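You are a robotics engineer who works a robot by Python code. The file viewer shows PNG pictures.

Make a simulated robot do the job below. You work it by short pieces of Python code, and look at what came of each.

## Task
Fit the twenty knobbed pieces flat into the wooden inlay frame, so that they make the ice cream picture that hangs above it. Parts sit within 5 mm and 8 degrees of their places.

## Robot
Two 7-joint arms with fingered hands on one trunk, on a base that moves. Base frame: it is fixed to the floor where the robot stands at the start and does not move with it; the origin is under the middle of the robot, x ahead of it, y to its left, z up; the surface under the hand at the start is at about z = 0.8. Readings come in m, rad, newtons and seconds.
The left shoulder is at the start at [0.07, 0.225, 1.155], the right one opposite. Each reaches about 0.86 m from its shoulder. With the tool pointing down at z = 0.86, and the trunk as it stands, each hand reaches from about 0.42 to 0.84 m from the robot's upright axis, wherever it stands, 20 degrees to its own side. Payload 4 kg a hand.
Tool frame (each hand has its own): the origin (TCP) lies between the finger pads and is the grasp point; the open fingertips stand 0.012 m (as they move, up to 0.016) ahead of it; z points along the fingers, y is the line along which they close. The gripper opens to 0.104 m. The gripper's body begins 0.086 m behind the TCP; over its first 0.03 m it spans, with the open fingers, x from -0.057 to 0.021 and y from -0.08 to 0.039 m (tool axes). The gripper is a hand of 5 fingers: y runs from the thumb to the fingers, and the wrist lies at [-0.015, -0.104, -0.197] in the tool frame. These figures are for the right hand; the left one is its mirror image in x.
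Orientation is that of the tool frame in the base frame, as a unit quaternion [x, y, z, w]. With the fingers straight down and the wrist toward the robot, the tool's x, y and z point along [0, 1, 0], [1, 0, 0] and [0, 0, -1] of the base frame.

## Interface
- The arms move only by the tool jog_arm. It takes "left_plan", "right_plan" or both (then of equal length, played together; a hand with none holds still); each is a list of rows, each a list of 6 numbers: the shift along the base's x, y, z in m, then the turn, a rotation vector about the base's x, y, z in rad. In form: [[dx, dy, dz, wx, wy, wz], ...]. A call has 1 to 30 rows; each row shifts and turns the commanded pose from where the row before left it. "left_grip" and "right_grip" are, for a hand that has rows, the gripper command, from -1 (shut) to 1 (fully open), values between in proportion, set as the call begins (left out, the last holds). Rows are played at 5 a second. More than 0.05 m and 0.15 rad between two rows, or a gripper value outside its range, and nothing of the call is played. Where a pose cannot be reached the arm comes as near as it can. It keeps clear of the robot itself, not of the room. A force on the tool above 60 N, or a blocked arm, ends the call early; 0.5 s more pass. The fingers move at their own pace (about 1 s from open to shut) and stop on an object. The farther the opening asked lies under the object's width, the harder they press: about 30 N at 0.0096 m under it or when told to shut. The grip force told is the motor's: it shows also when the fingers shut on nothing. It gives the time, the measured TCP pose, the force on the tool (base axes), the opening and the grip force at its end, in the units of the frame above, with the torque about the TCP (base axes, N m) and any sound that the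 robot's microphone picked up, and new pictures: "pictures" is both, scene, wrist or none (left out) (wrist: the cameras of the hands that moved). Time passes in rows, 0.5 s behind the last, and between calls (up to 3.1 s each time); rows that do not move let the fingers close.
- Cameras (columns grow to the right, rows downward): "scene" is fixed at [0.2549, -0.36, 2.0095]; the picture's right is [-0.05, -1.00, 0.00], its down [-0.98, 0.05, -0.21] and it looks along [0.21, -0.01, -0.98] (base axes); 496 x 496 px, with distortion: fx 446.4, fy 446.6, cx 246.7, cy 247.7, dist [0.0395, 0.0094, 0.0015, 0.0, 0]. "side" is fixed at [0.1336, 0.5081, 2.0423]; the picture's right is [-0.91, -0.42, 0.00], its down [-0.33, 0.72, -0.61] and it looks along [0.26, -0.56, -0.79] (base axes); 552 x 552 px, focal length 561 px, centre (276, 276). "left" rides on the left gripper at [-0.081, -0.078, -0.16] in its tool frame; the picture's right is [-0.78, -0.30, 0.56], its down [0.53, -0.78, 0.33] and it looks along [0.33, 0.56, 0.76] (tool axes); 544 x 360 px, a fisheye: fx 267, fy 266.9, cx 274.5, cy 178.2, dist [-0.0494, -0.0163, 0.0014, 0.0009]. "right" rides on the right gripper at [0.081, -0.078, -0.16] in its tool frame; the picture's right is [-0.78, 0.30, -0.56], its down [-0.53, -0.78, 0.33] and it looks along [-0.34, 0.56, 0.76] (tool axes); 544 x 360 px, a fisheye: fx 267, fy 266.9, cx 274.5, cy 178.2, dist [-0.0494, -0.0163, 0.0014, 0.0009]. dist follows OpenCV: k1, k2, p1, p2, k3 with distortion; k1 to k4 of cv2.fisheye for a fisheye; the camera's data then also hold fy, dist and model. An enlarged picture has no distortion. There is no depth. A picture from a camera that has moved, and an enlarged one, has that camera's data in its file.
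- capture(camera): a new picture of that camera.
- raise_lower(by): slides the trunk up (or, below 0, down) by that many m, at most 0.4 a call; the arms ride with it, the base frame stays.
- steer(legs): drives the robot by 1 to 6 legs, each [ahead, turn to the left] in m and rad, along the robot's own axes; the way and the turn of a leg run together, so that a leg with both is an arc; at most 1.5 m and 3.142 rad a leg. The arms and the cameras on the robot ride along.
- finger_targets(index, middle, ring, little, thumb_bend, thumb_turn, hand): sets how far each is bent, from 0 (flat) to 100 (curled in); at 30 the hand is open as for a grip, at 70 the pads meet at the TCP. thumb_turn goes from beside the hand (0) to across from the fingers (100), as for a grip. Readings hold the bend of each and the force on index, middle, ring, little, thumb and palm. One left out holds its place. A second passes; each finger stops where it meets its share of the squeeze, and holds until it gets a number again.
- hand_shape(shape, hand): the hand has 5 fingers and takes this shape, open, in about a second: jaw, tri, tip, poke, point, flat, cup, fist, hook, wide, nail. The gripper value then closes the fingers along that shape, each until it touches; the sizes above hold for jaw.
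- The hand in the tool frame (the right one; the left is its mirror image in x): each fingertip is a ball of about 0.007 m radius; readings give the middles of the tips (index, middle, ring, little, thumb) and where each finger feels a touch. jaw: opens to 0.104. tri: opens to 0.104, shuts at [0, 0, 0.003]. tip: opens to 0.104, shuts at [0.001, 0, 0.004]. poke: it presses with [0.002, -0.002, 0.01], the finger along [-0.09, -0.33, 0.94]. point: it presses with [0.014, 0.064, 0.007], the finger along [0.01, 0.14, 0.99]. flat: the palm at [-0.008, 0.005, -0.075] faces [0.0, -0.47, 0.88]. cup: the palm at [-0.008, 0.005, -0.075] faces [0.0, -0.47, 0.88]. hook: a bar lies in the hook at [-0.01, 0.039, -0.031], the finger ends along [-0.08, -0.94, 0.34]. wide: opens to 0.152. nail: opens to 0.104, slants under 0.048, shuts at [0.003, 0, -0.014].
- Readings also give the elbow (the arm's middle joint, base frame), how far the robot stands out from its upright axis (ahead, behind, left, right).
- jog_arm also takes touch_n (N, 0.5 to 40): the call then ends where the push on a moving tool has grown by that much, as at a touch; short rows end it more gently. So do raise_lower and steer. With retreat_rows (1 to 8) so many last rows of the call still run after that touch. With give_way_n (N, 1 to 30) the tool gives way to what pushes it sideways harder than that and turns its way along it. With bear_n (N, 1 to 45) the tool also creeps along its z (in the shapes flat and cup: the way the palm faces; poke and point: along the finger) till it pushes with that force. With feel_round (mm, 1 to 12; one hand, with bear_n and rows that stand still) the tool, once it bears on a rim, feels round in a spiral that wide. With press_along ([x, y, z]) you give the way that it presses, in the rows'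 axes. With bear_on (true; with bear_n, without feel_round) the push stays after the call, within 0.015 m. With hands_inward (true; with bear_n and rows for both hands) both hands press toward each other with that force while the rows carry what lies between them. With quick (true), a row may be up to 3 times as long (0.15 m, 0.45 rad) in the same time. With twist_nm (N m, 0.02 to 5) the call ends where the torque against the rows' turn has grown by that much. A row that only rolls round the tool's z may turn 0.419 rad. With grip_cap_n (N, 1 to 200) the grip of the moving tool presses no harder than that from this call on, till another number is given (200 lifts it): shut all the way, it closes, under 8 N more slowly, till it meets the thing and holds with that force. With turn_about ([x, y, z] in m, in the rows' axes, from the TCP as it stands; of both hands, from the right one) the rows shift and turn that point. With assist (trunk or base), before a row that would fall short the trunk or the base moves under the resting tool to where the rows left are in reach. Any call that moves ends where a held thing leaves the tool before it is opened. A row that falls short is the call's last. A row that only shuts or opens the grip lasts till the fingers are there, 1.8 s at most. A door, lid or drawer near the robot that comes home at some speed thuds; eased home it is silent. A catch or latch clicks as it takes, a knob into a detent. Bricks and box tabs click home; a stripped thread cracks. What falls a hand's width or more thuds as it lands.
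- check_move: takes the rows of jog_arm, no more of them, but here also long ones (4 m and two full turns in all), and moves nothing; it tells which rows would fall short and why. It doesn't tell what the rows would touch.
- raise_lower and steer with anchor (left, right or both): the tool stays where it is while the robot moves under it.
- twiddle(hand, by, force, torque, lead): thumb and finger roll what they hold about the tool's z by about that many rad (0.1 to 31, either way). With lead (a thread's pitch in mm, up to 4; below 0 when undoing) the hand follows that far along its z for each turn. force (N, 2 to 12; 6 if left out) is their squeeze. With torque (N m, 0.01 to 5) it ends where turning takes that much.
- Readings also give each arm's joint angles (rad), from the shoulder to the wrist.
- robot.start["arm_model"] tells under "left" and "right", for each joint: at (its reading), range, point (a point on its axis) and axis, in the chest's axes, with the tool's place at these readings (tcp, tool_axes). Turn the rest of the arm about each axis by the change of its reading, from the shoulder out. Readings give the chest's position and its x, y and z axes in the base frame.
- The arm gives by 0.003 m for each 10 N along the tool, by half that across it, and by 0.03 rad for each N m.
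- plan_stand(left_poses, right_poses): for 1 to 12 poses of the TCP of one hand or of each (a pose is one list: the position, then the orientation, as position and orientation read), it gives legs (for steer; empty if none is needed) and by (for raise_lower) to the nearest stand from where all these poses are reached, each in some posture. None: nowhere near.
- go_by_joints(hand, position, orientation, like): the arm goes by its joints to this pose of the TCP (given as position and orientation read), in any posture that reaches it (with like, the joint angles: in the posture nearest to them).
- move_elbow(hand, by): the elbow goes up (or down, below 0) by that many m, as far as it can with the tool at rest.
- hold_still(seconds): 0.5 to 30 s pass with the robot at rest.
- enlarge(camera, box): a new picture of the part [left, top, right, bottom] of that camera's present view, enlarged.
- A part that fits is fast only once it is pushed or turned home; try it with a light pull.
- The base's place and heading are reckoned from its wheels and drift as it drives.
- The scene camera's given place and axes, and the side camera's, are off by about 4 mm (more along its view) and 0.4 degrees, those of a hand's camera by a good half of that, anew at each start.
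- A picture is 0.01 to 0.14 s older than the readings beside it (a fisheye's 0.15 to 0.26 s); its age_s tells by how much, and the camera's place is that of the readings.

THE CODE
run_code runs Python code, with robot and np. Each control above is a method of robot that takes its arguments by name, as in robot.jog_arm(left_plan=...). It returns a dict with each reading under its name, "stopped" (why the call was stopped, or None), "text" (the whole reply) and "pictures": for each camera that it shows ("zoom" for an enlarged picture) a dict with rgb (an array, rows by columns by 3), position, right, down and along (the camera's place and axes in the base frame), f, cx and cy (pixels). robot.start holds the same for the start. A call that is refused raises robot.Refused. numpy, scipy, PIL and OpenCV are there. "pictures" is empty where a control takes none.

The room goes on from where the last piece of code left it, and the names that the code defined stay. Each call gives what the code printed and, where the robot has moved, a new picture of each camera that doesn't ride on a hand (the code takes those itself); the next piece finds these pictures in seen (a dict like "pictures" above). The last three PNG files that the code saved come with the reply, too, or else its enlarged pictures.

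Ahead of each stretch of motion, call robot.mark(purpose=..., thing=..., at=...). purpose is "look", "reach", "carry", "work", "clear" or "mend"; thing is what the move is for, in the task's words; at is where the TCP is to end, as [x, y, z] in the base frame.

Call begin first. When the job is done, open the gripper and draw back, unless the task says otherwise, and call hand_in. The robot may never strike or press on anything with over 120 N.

Request:
begin()

```text
The code runs in /workdir/runs/start0.
time: 0.0
left_position: [0.6102, -0.0207, 1.0593]
left_orientation: [0.707, 0.707, 0.0, 0.001]
left_force: [-0.2, 0.6, -0.6]
left_wrist_torque: [-0.01, -0.02, 0.02]
left_gripper_width: 0.1036
left_grasp_force: 0.0
left_shape: jaw
left_bend: [30.0, 30.0, 30.0, 30.0, 30.0, 97.0]
left_finger forces: [0.0, 0.1, 0.0, 0.0, 0.0, 0.0]
left_fingertips: [[-0.0061, 0.0582, 0.0026], [0.0102, 0.0583, 0.0033], [0.0283, 0.0595, 0.0001], [0.0438, 0.0576, -0.0185], [0.0002, -0.0588, 0.0022]]
left_joint angles: [1.321, 0.058, -0.885, 1.463, 0.562, -1.85, 0.915]
left_elbow: [0.3923, 0.231, 1.0852]
right_position: [0.4095, -0.3949, 1.0449]
right_orientation: [0.707, 0.707, 0.001, 0.0]
right_force: [-0.2, 0.0, 0.0]
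right_wrist_torque: [0.02, 0.03, 0.01]
right_gripper_width: 0.1035
right_grasp_force: 0.1
right_shape: jaw
right_bend: [30.0, 30.0, 30.0, 30.0, 30.0, 97.0]
right_finger forces: [0.0, 0.0, 0.0, 0.0, 0.2, 0.0]
right_fingertips: [[0.0064, 0.0582, 0.0029], [-0.0111, 0.059, 0.0035], [-0.028, 0.0592, 0.0009], [-0.0428, 0.0574, -0.0184], [0.0006, -0.0585, 0.0028]]
right_joint angles: [0.569, 1.965, -0.456, 2.25, 1.573, -0.916, 0.602]
right_elbow: [0.0198, -0.5329, 1.2669]
trunk travel left (down, up): [-0.65, 0.29]
robot x, y, heading: [0.0004, -0.0055, -0.003]
stands out: [0.687, 0.27, 0.308, 0.61]
chest position: [0.0001, 0.0001, 1.1537]
chest axes: [[1.0, 0.0, -0.0002], [0.0, 1.0, 0.0002], [0.0002, -0.0002, 1.0]]
at 0 s; pictures: scene, side
```

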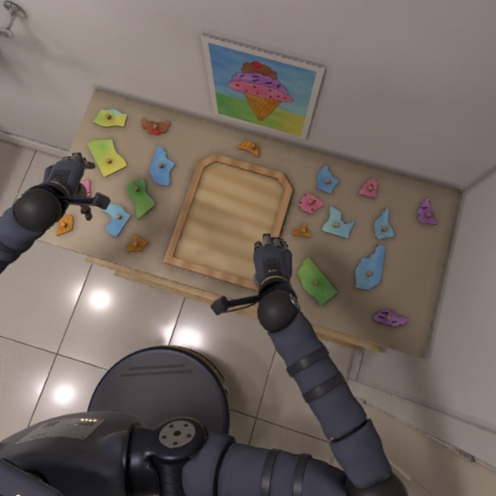

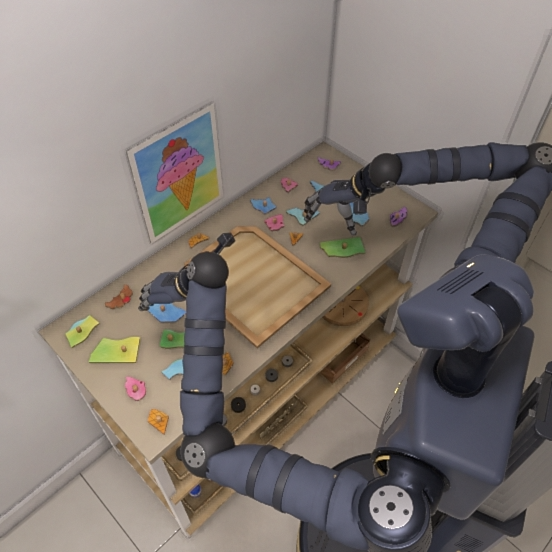

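```python
import numpy as np, cv2, os, pickle
from PIL import Image
print(robot.start.keys())
print(robot.start['arm_model'])
for k,v in robot.start['pictures'].items():
    print(k, {a:(b if a!='rgb' else b.shape) for a,b in v.items()})
r=robot.enlarge(camera='scene', box=[190,20,340,170])
print({a:(b if a!='rgb' else b.shape) for a,b in r['pictures']['zoom'].items()})
print(r['text'])
r=robot.enlarge(camera='scene', box=[30,80,210,260])
r=robot.enlarge(camera='scene', box=[280,150,460,330])
```

```text
dict_keys(['stopped', 'text', 'time', 'left_position', 'left_orientation', 'left_force', 'left_wrist_torque', 'left_gripper_width', 'left_grasp_force', 'left_shape', 'left_bend', 'left_finger forces', 'left_fingertips', 'left_joint angles', 'left_elbow', 'right_position', 'right_orientation', 'right_force', 'right_wrist_torque', 'right_gripper_width', 'right_grasp_force', 'right_shape', 'right_bend', 'right_finger forces', 'right_fingertips', 'right_joint angles', 'right_elbow', 'trunk travel left (down, up)', 'robot x, y, heading', 'stands out', 'chest position', 'chest axes', 'pictures', 'arm_model'])
{'left': {'at': [1.32121, 0.05812, -0.88453, 1.46328, 0.562, -1.8504, 0.9149], 'range': [[-1.15192, 2.96706], [-0.40143, 2.56563], [-2.56563, 2.56563], [0.03491, 2.51327], [-2.86234, 2.86234], [-2.00713, 2.00713], [-3.00197, 3.00197]], 'point': [[0.0698, 0.1552, 0.0], [0.0698, 0.2252, 0.0], [0.1656, 0.231, -0.0244], [0.3931, 0.2289, -0.0692], [0.4419, 0.1562, -0.0186], [0.5057, -0.0043, 0.1023], [0.5388, -0.0043, 0.0583]], 'axis': [[0.0, -1.0, 0.0002], [0.2469, 0.0002, 0.969], [-0.9674, -0.058, 0.2465], [-0.1553, -0.6328, -0.7586], [-0.3027, 0.7615, -0.5732], [-0.6325, -0.6104, -0.4768], [-0.6017, -0.0004, 0.7987]], 'slides': [False, False, False, False, False, False, False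], 'tcp': [0.6101, -0.0193, -0.095], 'tool_axes': [[-0.0008, 1.0, -0.0001], [1.0, 0.0008, -0.0001], [-0.0001, -0.0001, -1.0]]}, 'right': {'at': [0.56898, 1.96559, -0.45518, 2.24973, 1.57237, -0.91595, 0.60161], 'range': [[-1.15192, 2.96706], [-0.40143, 2.56563], [-2.56563, 2.56563], [0.03491, 2.51327], [-2.86234, 2.86234], [-2.00713, 2.00713], [-3.00197, 3.00197]], 'point': [[0.0698, -0.1548, 0.0001], [0.0698, -0.2248, 0.0001], [0.0493, -0.3162, 0.0322], [0.0209, -0.5328, 0.1099], [0.1182, -0.5048, 0.1075], [0.3056, -0.4103, 0.088], [0.3387, -0.4103, 0.044]], 'axis': [[0.0, -1.0, 0.0002], [-0.8424, -0.0001, -0.5389], [-0.2072, -0.923, 0.3241], [-0.0765, 0.3456, 0.9353], [0.8891, 0.4482, -0.0928], [0.4514, -0.825, 0.34], [0.6017, -0.0001, -0.7988]], 'slides': [False, False, False, False, False, False, False], 'tcp': [0.41, -0.3953, -0.1093], 'tool_axes': [[0.0008, 1.0, 0.0005], [1.0, -0.0008, -0.0002], [-0.0002, 0.0005, -1.0]]}}
scene {'position': array([ 0.2549, -0.36  ,  2.0095]), 'right': array([-0.0488, -0.9988,  0.    ]), 'down': array([-0.9775,  0.0478, -0.2055]), 'along': array([ 0.2053, -0.01  , -0.9786]), 'f': 446.4, 'cx': 246.7, 'cy': 247.7, 'fy': 446.6, 'dist': array([0.0395, 0.0094, 0.0015, 0.    , 0.    ]), 'model': 'radial', 'age_s': 0.133, 'rgb': (496, 496, 3)}
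right {'position': array([ 0.3333, -0.3154,  1.2047]), 'right': array([ 0.2968, -0.7763,  0.5561]), 'down': array([-0.7769, -0.5349, -0.3321]), 'along': array([ 0.5553, -0.3335, -0.7618]), 'f': 267.0, 'cx': 274.5, 'cy': 178.2, 'fy': 266.9, 'dist': array([-0.0494, -0.0163,  0.0014,  0.0009]), 'model': 'fisheye', 'age_s': 0.23, 'rgb': (360, 544, 3)}
left {'position': array([ 0.5316, -0.1005,  1.2196]), 'right': array([-0.2953, -0.776 , -0.5574]), 'down': array([-0.7772,  0.5344, -0.3322]), 'along': array([ 0.5557,  0.3351, -0.7609]), 'f': 267.0, 'cx': 274.5, 'cy': 178.2, 'fy': 266.9, 'dist': array([-0.0494, -0.0163,  0.0014,  0.0009]), 'model': 'fisheye', 'age_s': 0.199, 'rgb': (360, 544, 3)}
side {'position': array([0.1336, 0.5081, 2.0423]), 'right': array([-0.9057, -0.424 ,  0.    ]), 'down': array([-0.3349,  0.7153, -0.6134]), 'along': array([ 0.2601, -0.5555, -0.7898]), 'f': 561.3, 'cx': 276.0, 'cy': 276.0, 'age_s': 0.111, 'rgb': (552, 552, 3)}
{'position': array([ 0.2549, -0.36  ,  2.0095]), 'right': array([-0.0488, -0.9988,  0.    ]), 'down': array([-0.9775,  0.0478, -0.2055]), 'along': array([ 0.2053, -0.01  , -0.9786]), 'f': 1479.3, 'cx': 187.5, 'cy': 750.3, 'age_s': 0.133, 'rgb': (496, 496, 3)}
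3.31 times; it has an f, cx and cy of its own
at 0 s; pictures: 002_zoom.png, 003_zoom.png, 004_zoom.png
```

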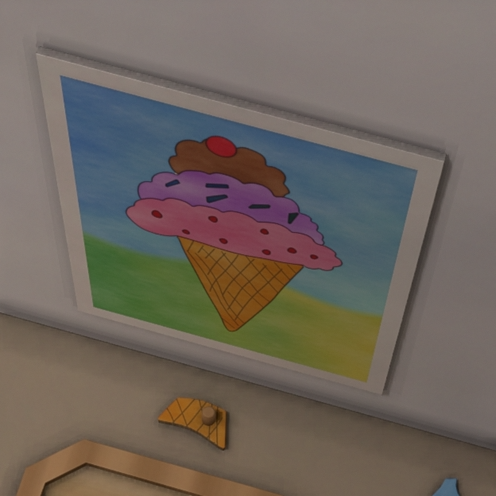

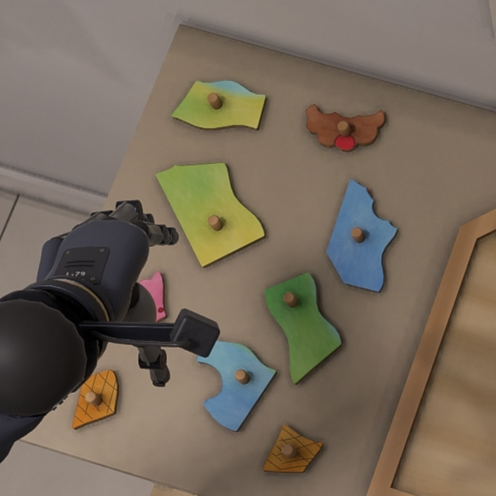

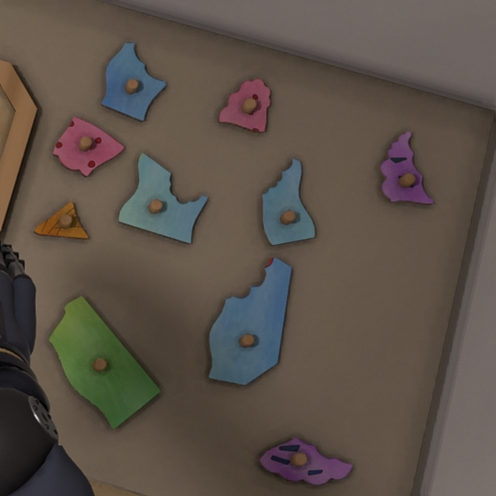

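```python
def proj(cam,P):
    P=np.asarray(P,float); d=P-cam['position']
    x=d@cam['right']; y=d@cam['down']; z=d@cam['along']
    a=x/z; b=y/z
    m=cam.get('model')
    if m=='radial':
        k1,k2,p1,p2,k3=cam['dist']; r2=a*a+b*b; s=1+k1*r2+k2*r2**2+k3*r2**3
        a,b=a*s+2*p1*a*b+p2*(r2+2*a*a), b*s+p1*(r2+2*b*b)+2*p2*a*b
    elif m=='fisheye':
        k=cam['dist']; r=np.sqrt(x*x+y*y)+1e-12; t=np.arctan2(r,z)
        td=t*(1+k[0]*t**2+k[1]*t**4+k[2]*t**6+k[3]*t**8); a=x/r*td; b=y/r*td
    return np.stack([cam['f']*a+cam['cx'], cam.get('fy',cam['f'])*b+cam['cy']],-1)
def ray(cam,uv):
    uv=np.asarray(uv,float).reshape(-1,1,2)
    K=np.array([[cam['f'],0,cam['cx']],[0,cam.get('fy',cam['f']),cam['cy']],[0,0,1]])
    m=cam.get('model')
    if m=='radial': n=cv2.undistortPoints(uv,K,np.array(cam['dist']))
    elif m=='fisheye': n=cv2.fisheye.undistortPoints(uv,K,np.array(cam['dist']))
    else: n=cv2.undistortPoints(uv,K,None)
    n=n.reshape(-1,2)
    d=n[:,:1]*cam['right']+n[:,1:]*cam['down']+cam['along']
    return d/np.linalg.norm(d,axis=1,keepdims=True)
def hit(cam,uv,z):
    d=ray(cam,uv); t=(z-cam['position'][2])/d[:,2]
    return cam['position']+d*t[:,None]
def tiles(camera,x0,y0,x1,y1,s=82,step=70):
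    out=[]
    W=496 if camera=='scene' else 552
    for y in range(y0,y1,step):
        for x in range(x0,x1,step):
            xx=min(x,W-s); yy=min(y,W-s)
            z=robot.enlarge(camera=camera,box=[xx,yy,xx+s,yy+s])['pictures']['zoom']; z['box']=[xx,yy,xx+s,yy+s]
            out.append(z)
    return out
import time
t0=time.time()
T_scene=tiles('scene',35,20,440,350)
T_side=tiles('side',30,90,420,440,s=92,step=80)
print(len(T_scene),len(T_side),time.time()-t0)
print({a:(b if a!='rgb' else b.shape) for a,b in T_side[0].items()})
pickle.dump((T_scene,T_side),open('tiles0.pkl','wb'))
def ortho(tl,origin,ex,ey,W,H,res):
    # pixel (u,v) -> origin+u*res*ex+v*res*ey
    u,v=np.meshgrid(np.arange(W),np.arange(H))
    P=np.asarray(origin)+u[...,None]*res*np.asarray(ex)+v[...,None]*res*np.asarray(ey)
    acc=np.zeros((H,W,3)); w=np.zeros((H,W))
    for c in tl:
        uv=proj(c,P).astype(np.float32); h,wd=c['rgb'].shape[:2]
        ww=np.minimum(np.minimum(uv[...,0]-1,wd-2-uv[...,0]),np.minimum(uv[...,1]-1,h-2-uv[...,1])).clip(0,40)
        if ww.max()==0: continue
        im=cv2.remap(c['rgb'],uv[...,0],uv[...,1],cv2.INTER_CUBIC)
        acc+=im*ww[...,None]; w+=ww
    return (acc/np.maximum(w,1e-6)[...,None]).clip(0,255).astype(np.uint8)
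A=ortho(T_scene,[1.0,0.25,0.8],[0,-1,0],[-1,0,0],1300,800,0.001)
B=ortho(T_side,[1.0,0.25,0.8],[0,-1,0],[-1,0,0],1300,800,0.001)
Image.fromarray(A).save('A.png'); Image.fromarray(B).save('B.png')
```

```text
30 25 48.71285152435303
{'position': array([0.1336, 0.5081, 2.0423]), 'right': array([-0.9057, -0.424 ,  0.    ]), 'down': array([-0.3349,  0.7153, -0.6134]), 'along': array([ 0.2601, -0.5555, -0.7898]), 'f': 3367.6, 'cx': 1476.0, 'cy': 1116.0, 'age_s': 0.111, 'rgb': (552, 552, 3), 'box': [30, 90, 122, 182]}
at 0 s; pictures: A.png, B.png
```

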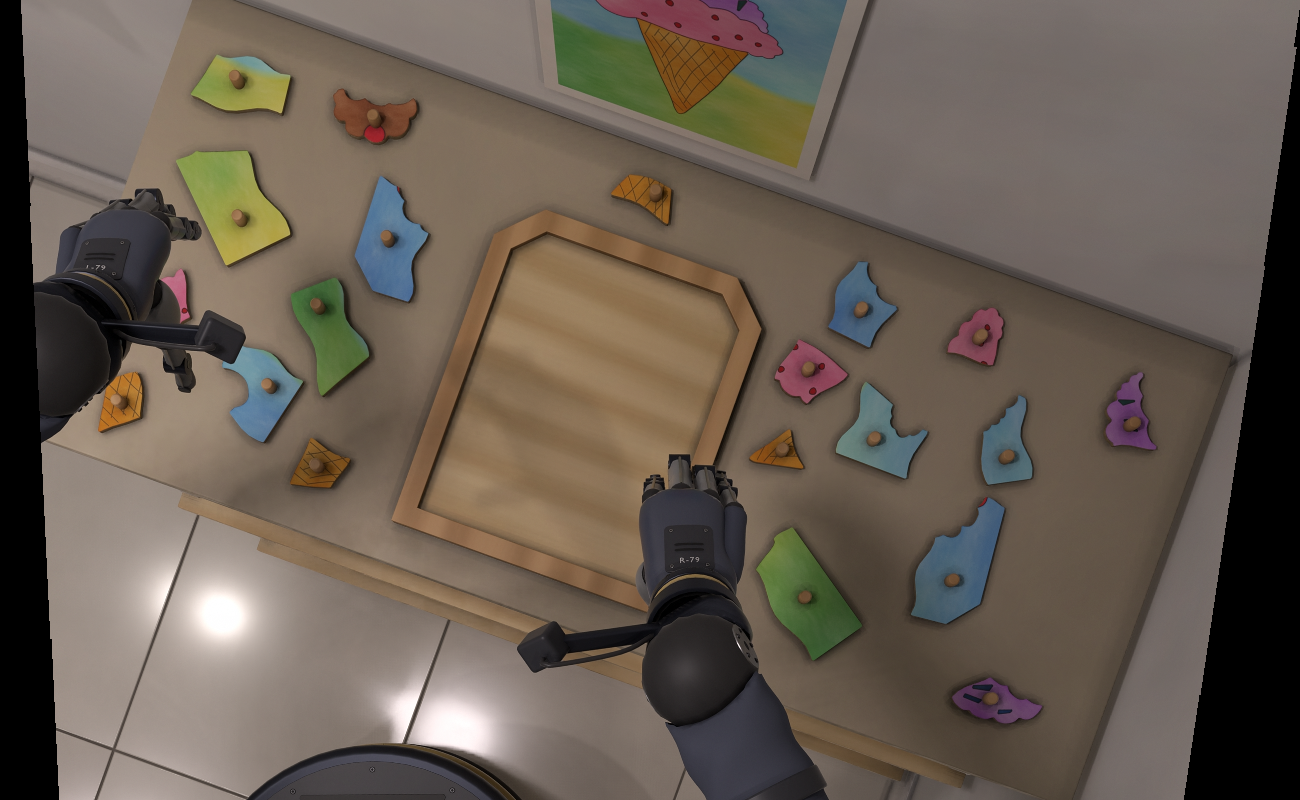

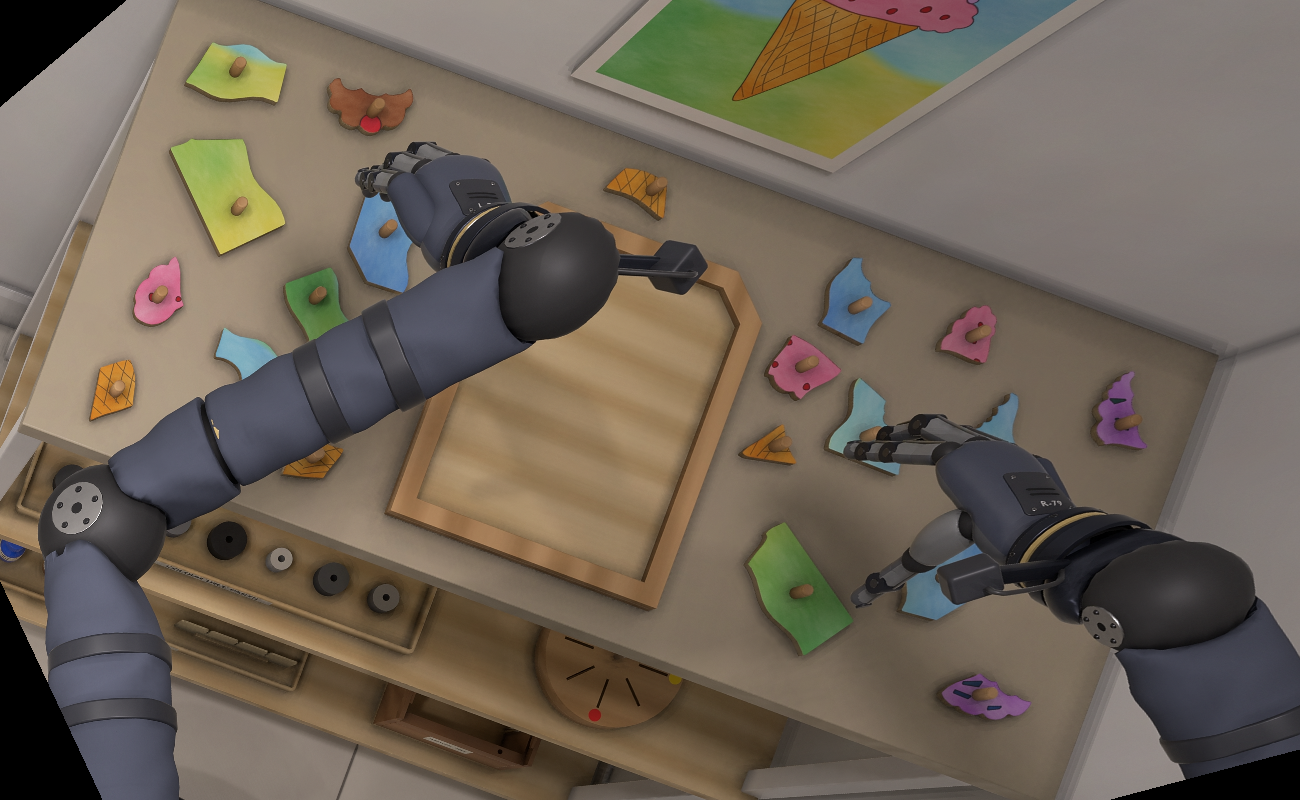

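```python
L0=robot.capture(camera='left')['pictures']['left']; R0=robot.capture(camera='right')['pictures']['right']
im=np.vstack([cv2.resize(L0['rgb'],None,fx=2,fy=2,interpolation=cv2.INTER_CUBIC),cv2.resize(R0['rgb'],None,fx=2,fy=2,interpolation=cv2.INTER_CUBIC)])
Image.fromarray(im).save('hands.png')
zp=robot.enlarge(camera='side',box=[115,95,265,245])['pictures']['zoom']
Image.fromarray(cv2.resize(zp['rgb'],None,fx=2,fy=2,interpolation=cv2.INTER_CUBIC)).save('pic.png')
z1=robot.enlarge(camera='side',box=[60,290,152,382])['pictures']['zoom']
Image.fromarray(cv2.resize(z1['rgb'],None,fx=2,fy=2,interpolation=cv2.INTER_CUBIC)).save('z1.png')
```

```text
at 0 s; pictures: hands.png, pic.png, z1.png
```

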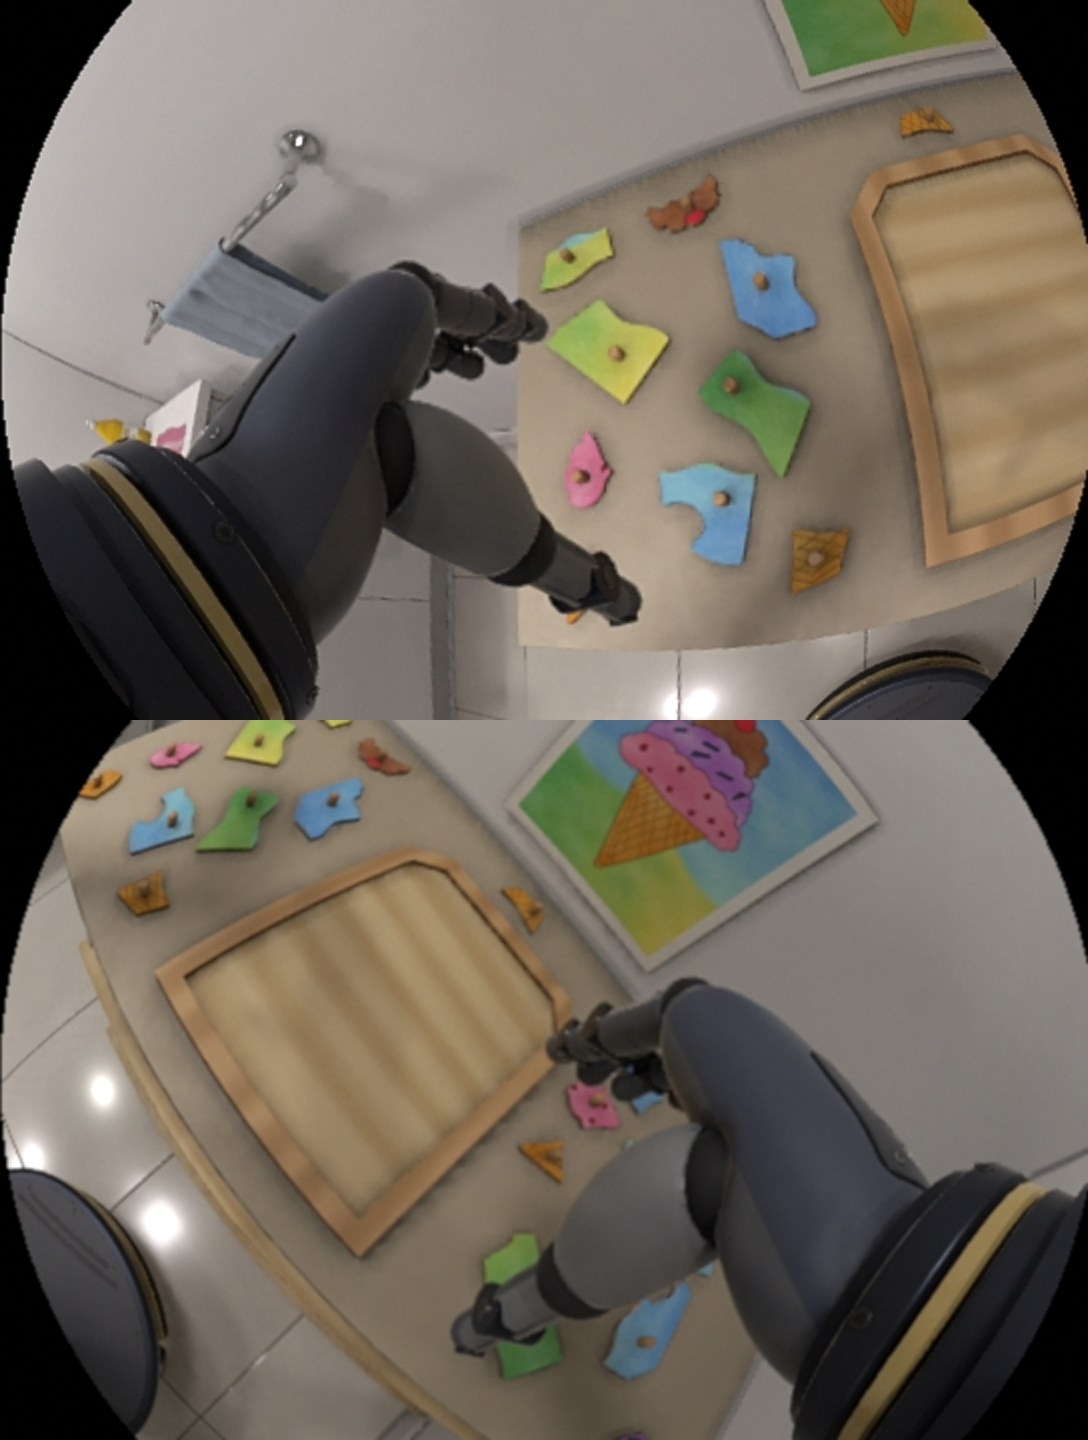

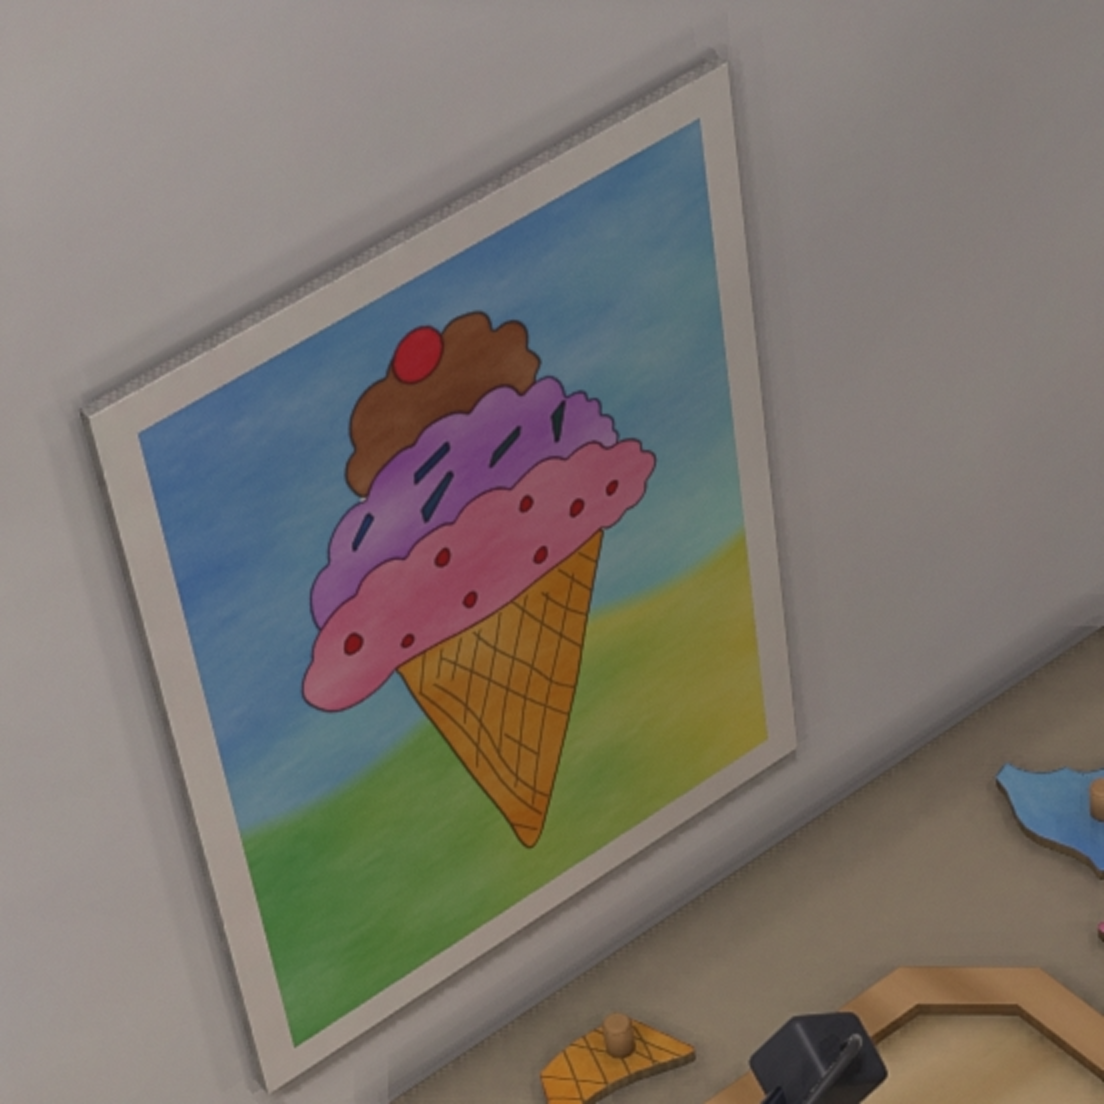

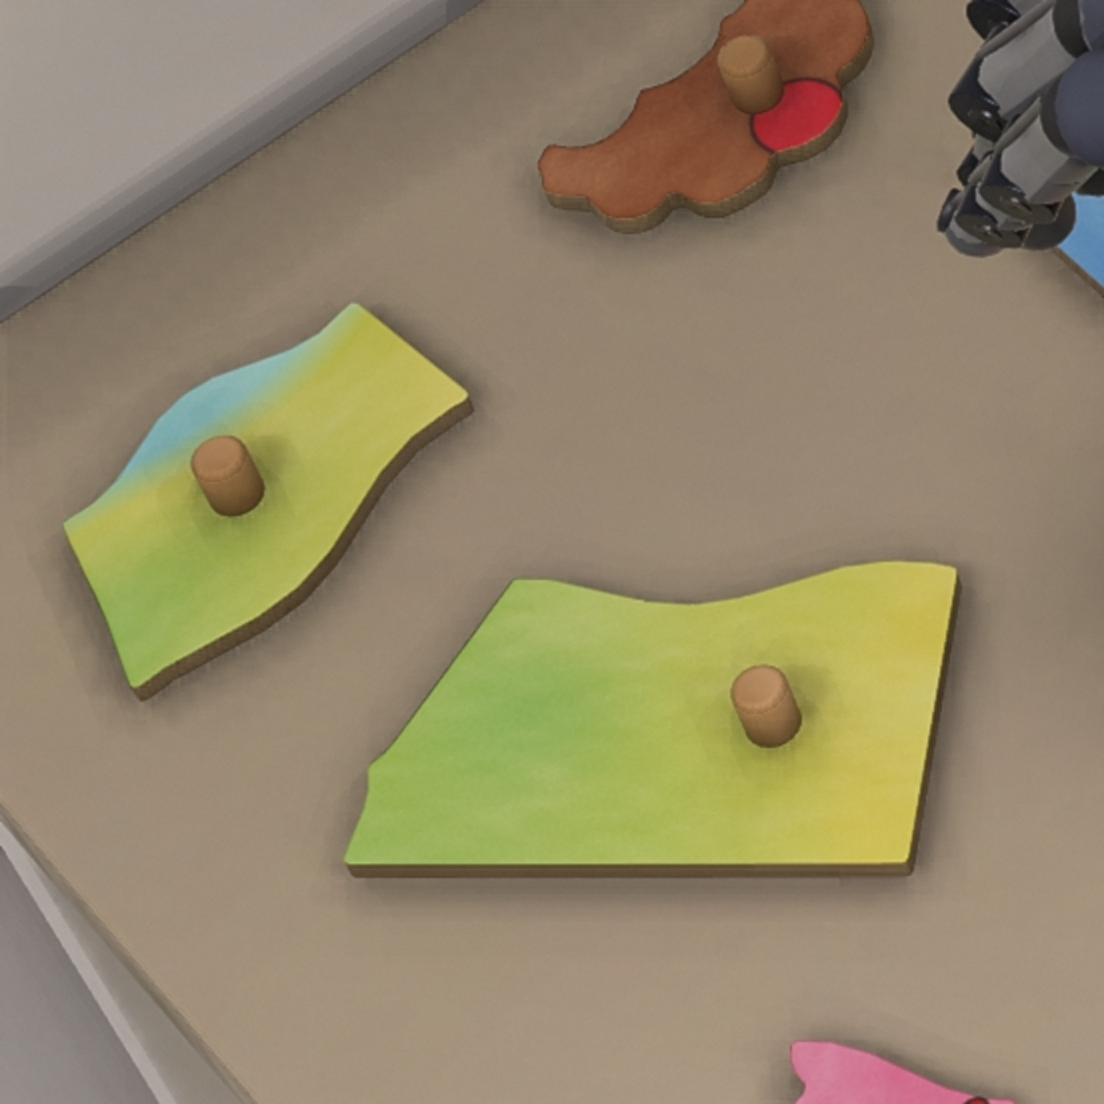

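```python
def zoomat(camera,cam,P,s):
    uv=proj(cam,np.asarray(P,float)); H,W=cam['rgb'].shape[:2]
    sw=s; sh=s*H/W
    x=float(np.clip(uv[0]-sw/2,0,W-sw)); y=float(np.clip(uv[1]-sh/2,0,H-sh))
    box=[int(x),int(y),int(x)+int(round(sw)),int(y)+int(round(sh))]
    z=robot.enlarge(camera=camera,box=box)['pictures']['zoom']; z['box']=box
    return z
SC=robot.start['pictures']['scene']; SD=robot.start['pictures']['side']
kn_px={1:(237,77),2:(374,116),3:(239,216),4:(387,236),5:(162,302),6:(317,304),7:(268,384),8:(119,400),9:(316,464),10:(655,190),11:(861,309),12:(981,335),13:(1132,423),14:(808,368),15:(874,438),16:(1007,456),17:(782,450),18:(952,579),19:(805,596),20:(990,698)}
KN={k:np.array([1-v/1000,0.25-u/1000,0.8]) for k,(u,v) in kn_px.items()}
z=zoomat('left',L0,KN[6],150)
print({a:(b if a!='rgb' else b.shape) for a,b in z.items()}); print(L0['position'],L0['right'],L0['along'])
TL0=[zoomat('left',L0,KN[k],120) for k in [1,2,3,4,5,6,7,9,10]]
fr=[(497,237),(547,212),(738,279),(760,328),(394,519),(652,610)]
FR=[np.array([1-v/1000,0.25-u/1000,0.8]) for u,v in fr]
TL0+=[zoomat('left',L0,FR[k],120) for k in [0,1,4]]
TR0=[zoomat('right',R0,p,120) for p in FR+[KN[k] for k in [4,6,7,9,10,14,17,18,19]]]
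pickle.dump((TL0,TR0),open('tilesh0.pkl','wb'))
A=ortho(TL0,[1.0,0.25,0.8],[0,-1,0],[-1,0,0],1300,800,0.001)
B=ortho(TR0,[1.0,0.25,0.8],[0,-1,0],[-1,0,0],1300,800,0.001)
Image.fromarray(A).save('A.png'); Image.fromarray(B).save('B.png'); Image.fromarray(TL0[5]['rgb']).save('C.png')
```

```text
{'position': array([ 0.5316, -0.1005,  1.2196]), 'right': array([-0.2953, -0.776 , -0.5574]), 'down': array([-0.7772,  0.5344, -0.3322]), 'along': array([ 0.5557,  0.3351, -0.7609]), 'f': 759.1, 'cx': -58.6, 'cy': 209.2, 'age_s': 0.199, 'rgb': (544, 544, 3), 'box': [295, 146, 445, 245]}
[ 0.5316 -0.1005  1.2196] [-0.2953 -0.776  -0.5574] [ 0.5557  0.3351 -0.7609]
at 0 s; pictures: A.png, B.png, C.png
```

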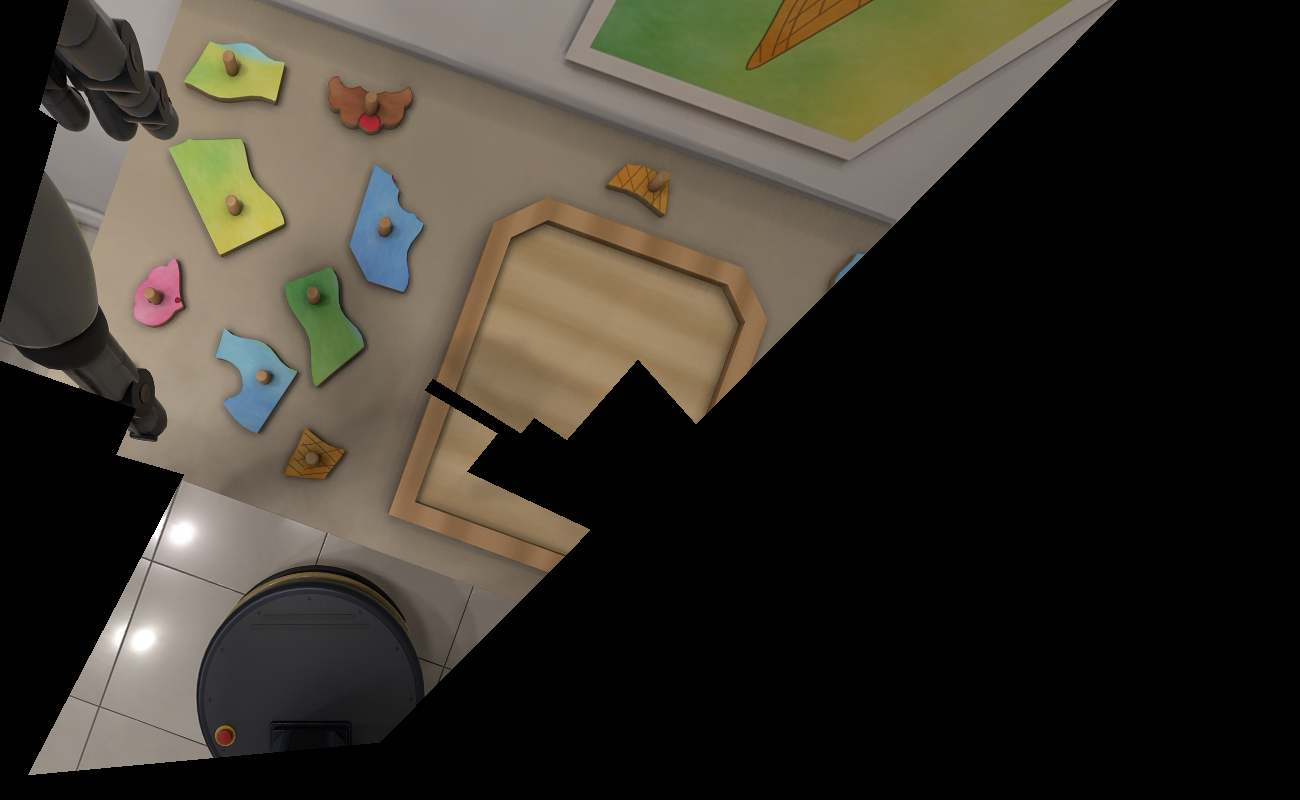

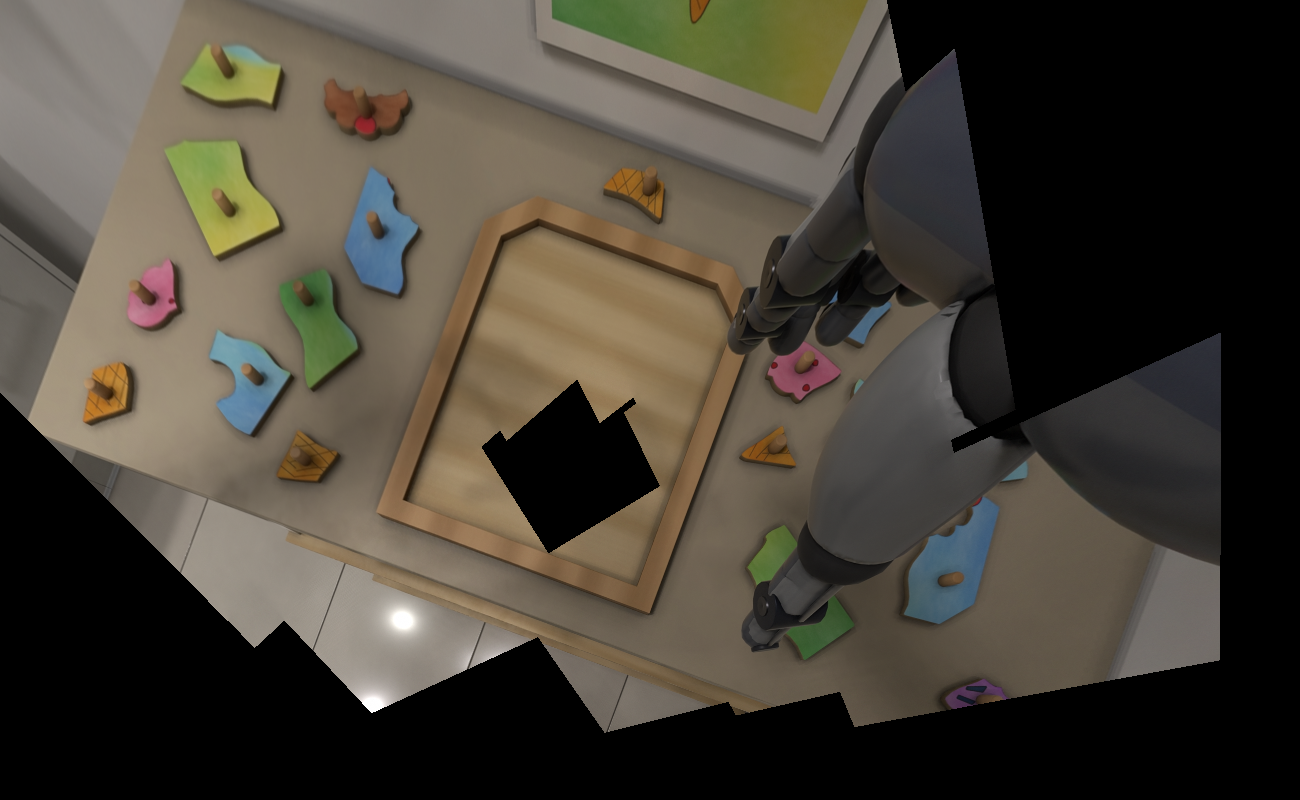

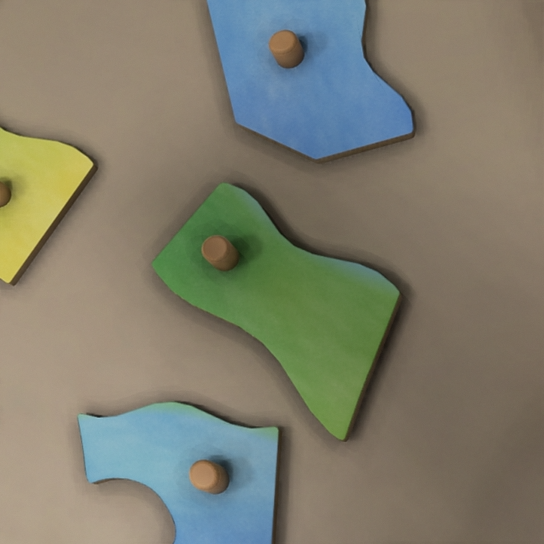

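```python
from scipy import ndimage as ndi
def crop(tl,c,z,half=0.085,res=0.00025):
    n=int(round(2*half/res))
    o=np.array([c[0]+half,c[1]+half,z])
    return ortho(tl,o,[0,-1,0],[-1,0,0],n,n,res),o
CR={}
for k in KN:
    CR[k]=crop(T_scene if k!=5 else T_side,KN[k],0.8,half=0.09)
def sheet(ims,nc,scale=1.0):
    h,w=ims[0].shape[:2]; nr=(len(ims)+nc-1)//nc
    S=np.zeros((nr*h,nc*w,3),np.uint8)
    for i,m in enumerate(ims): S[i//nc*h:(i//nc+1)*h,i%nc*w:(i%nc+1)*w]=m
    return cv2.resize(S,None,fx=scale,fy=scale,interpolation=cv2.INTER_AREA if scale<1 else cv2.INTER_CUBIC)
def br(im,g=1.35): return (im.astype(float)*g).clip(0,255).astype(np.uint8)
Image.fromarray(br(sheet([CR[k][0][160:560,160:560] for k in [2,8,9,10,12,13,14,17,20]],3,1.2))).save('A.png')
```

```text
at 0 s; pictures: A.png
```

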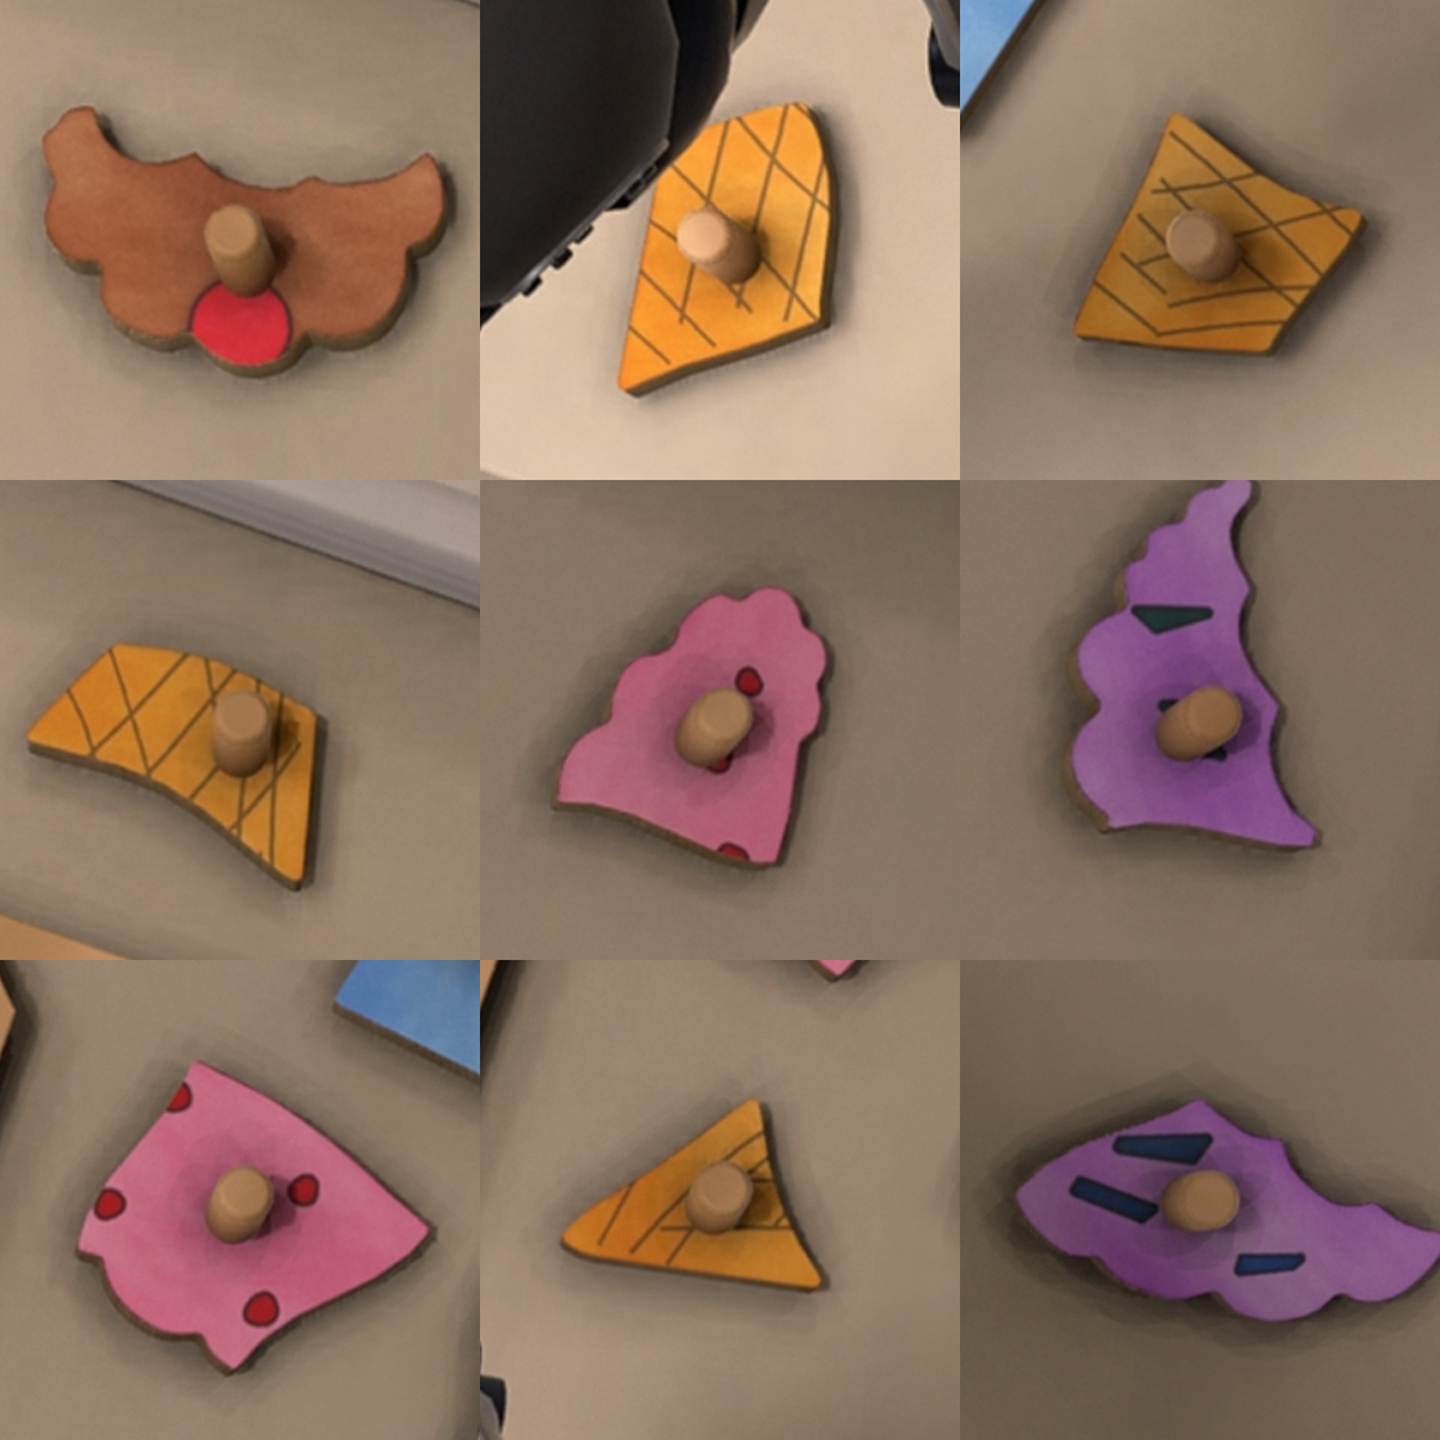

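```python
def resample(c,step):
    c=np.vstack([c,c[:1]]); s=np.r_[0,np.cumsum(np.linalg.norm(np.diff(c,axis=0),axis=1))]
    n=max(8,int(s[-1]/step)); t=np.linspace(0,s[-1],n,endpoint=False)
    return np.stack([np.interp(t,s,c[:,i]) for i in range(c.shape[1])],1)
def area(c): return 0.5*np.sum(c[:,0]*np.roll(c[:,1],-1)-c[:,1]*np.roll(c[:,0],-1))
def normals(c,sig=2):
    cs=ndi.gaussian_filter1d(c,sig,axis=0,mode='wrap'); t=np.roll(cs,-1,0)-np.roll(cs,1,0); t/=np.linalg.norm(t,axis=1,keepdims=True)+1e-12
    return np.stack([t[:,1],-t[:,0]],1)*np.sign(area(c))
def seg(im,seed=None,thr=None,tab=None):
    f=cv2.GaussianBlur(im.astype(np.float32),(0,0),0.8)
    if tab is None:
        n=f.reshape(-1,3); s=n.sum(1); ch=n/np.maximum(s,1)[:,None]
        ok=(s>150)&(abs(ch[:,0]-0.385)<0.025)&(abs(ch[:,1]-0.335)<0.012)
        tab=np.median(ch[ok],0)
    t=tab/np.linalg.norm(tab)
    R=f-(f@t)[...,None]*t
    mag=np.linalg.norm(R,axis=2)
    m=mag>(thr or 17)
    m=ndi.binary_opening(m,iterations=1)
    m=ndi.binary_closing(m,iterations=3)
    m=ndi.binary_fill_holes(m)
    lab,n=ndi.label(m); h=im.shape[0]//2
    if seed is None: seed=(h,h)
    w=lab[seed[1]-50:seed[1]+50,seed[0]-50:seed[0]+50]
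    l=np.bincount(w[w>0]).argmax(); m=lab==l
    cs,_=cv2.findContours(m.astype(np.uint8),cv2.RETR_EXTERNAL,cv2.CHAIN_APPROX_NONE)
    c=max(cs,key=len)[:,0,:].astype(float)
    c=resample(ndi.gaussian_filter1d(c,1.5,axis=0,mode='wrap'),2.0)
    for it in range(2):
        nn=normals(c); s=np.arange(-8,8.01,0.25)
        pts=c[:,None,:]+s[None,:,None]*nn[:,None,:]
        pr=np.stack([ndi.map_coordinates(R[...,i],[pts[...,1],pts[...,0]],order=1) for i in range(3)],-1)
        ins=pr[:,(s>=-7)&(s<=-4)].mean(1); d=ins/np.linalg.norm(ins,axis=1,keepdims=True)
        q=np.einsum('nsk,nk->ns',pr,d)
        g=-ndi.gaussian_filter1d(q,3,axis=1,order=1)
        g[:,abs(s)>5]=0
        j=g.argmax(1); off=[]
        for i in range(len(c)):
            a=max(0,j[i]-8); b=j[i]+9; ww=(g[i,a:b]-0.4*g[i,j[i]]).clip(0); off.append((ww*s[a:b]).sum()/max(ww.sum(),1e-9))
        off=ndi.median_filter(np.array(off),5,mode='wrap')
        c=resample(ndi.gaussian_filter1d(c+nn*off[:,None],0.8,axis=0,mode='wrap'),2.0)
    return c,m
def px2w(c,o,res=0.00025): return np.stack([o[0]-c[:,1]*res,o[1]-c[:,0]*res,np.full(len(c),o[2])],1)
def drawc(im,c,col=(255,255,255),sc=1):
    cv2.polylines(im,[np.round((c*sc+(sc-1)/2)*16).astype(np.int32)],True,col,1,cv2.LINE_AA,4); return im
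views={'scene':(T_scene,[k for k in KN if k not in(5,)]),'side':(T_side,[1,2,3,5,8,10,11,12,13,14,17,19,20]),'left':(TL0,[1,2,3,4,5,6,7,9,10]),'right':(TR0,[1,2,3,4,5,6,7,8,9,10,17])}
OB={}
for v,(tl,ks) in views.items():
    for k in ks:
        c0=KN[k]+(np.array([0.011,0.005,0]) if v!='scene' else 0)
        im,o=crop(tl,c0,0.8,half=0.1)
        c,m=seg(im); OB[v,k]=dict(im=im,o=o,c=c,w=px2w(c,o))
for nm,vs in [('A',['scene']),('B',['side']),('C',['left','right'])]:
    Image.fromarray(sheet([drawc(br(OB[v,k]['im']),OB[v,k]['c'])[50:750,50:750] for (v,k) in OB if v in vs],5,0.5)).save(nm+'.png')
for k in KN: print(k,[(v,round(abs(area(OB[v,k]['w']))*1e6)) for v in views if (v,k) in OB])
```

```text
1 [('scene', 4093), ('side', 4118), ('left', 4172), ('right', 4328)]
2 [('scene', 2635), ('side', 2638), ('left', 2701), ('right', 2744)]
3 [('scene', 7464), ('side', 7516), ('left', 7624), ('right', 7715)]
4 [('scene', 5265), ('left', 5352), ('right', 5361)]
5 [('side', 2244), ('left', 2253), ('right', 2334)]
6 [('scene', 4768), ('left', 4851), ('right', 4672)]
7 [('scene', 3974), ('left', 4307), ('right', 4340)]
8 [('scene', 1796), ('side', 1840), ('right', 1975)]
9 [('scene', 1719), ('left', 1739), ('right', 1761)]
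10 [('scene', 1553), ('side', 1564), ('left', 1623), ('right', 1654)]
11 [('scene', 3107), ('side', 3084)]
12 [('scene', 2016), ('side', 1996)]
13 [('scene', 2221), ('side', 2216)]
14 [('scene', 2588), ('side', 2571)]
15 [('scene', 4018)]
16 [('scene', 2931)]
17 [('scene', 1070), ('side', 1107), ('right', 1092)]
18 [('scene', 6437)]
19 [('scene', 7016), ('side', 6949)]
20 [('scene', 2318), ('side', 2289)]
at 0 s; pictures: A.png, B.png, C.png
```

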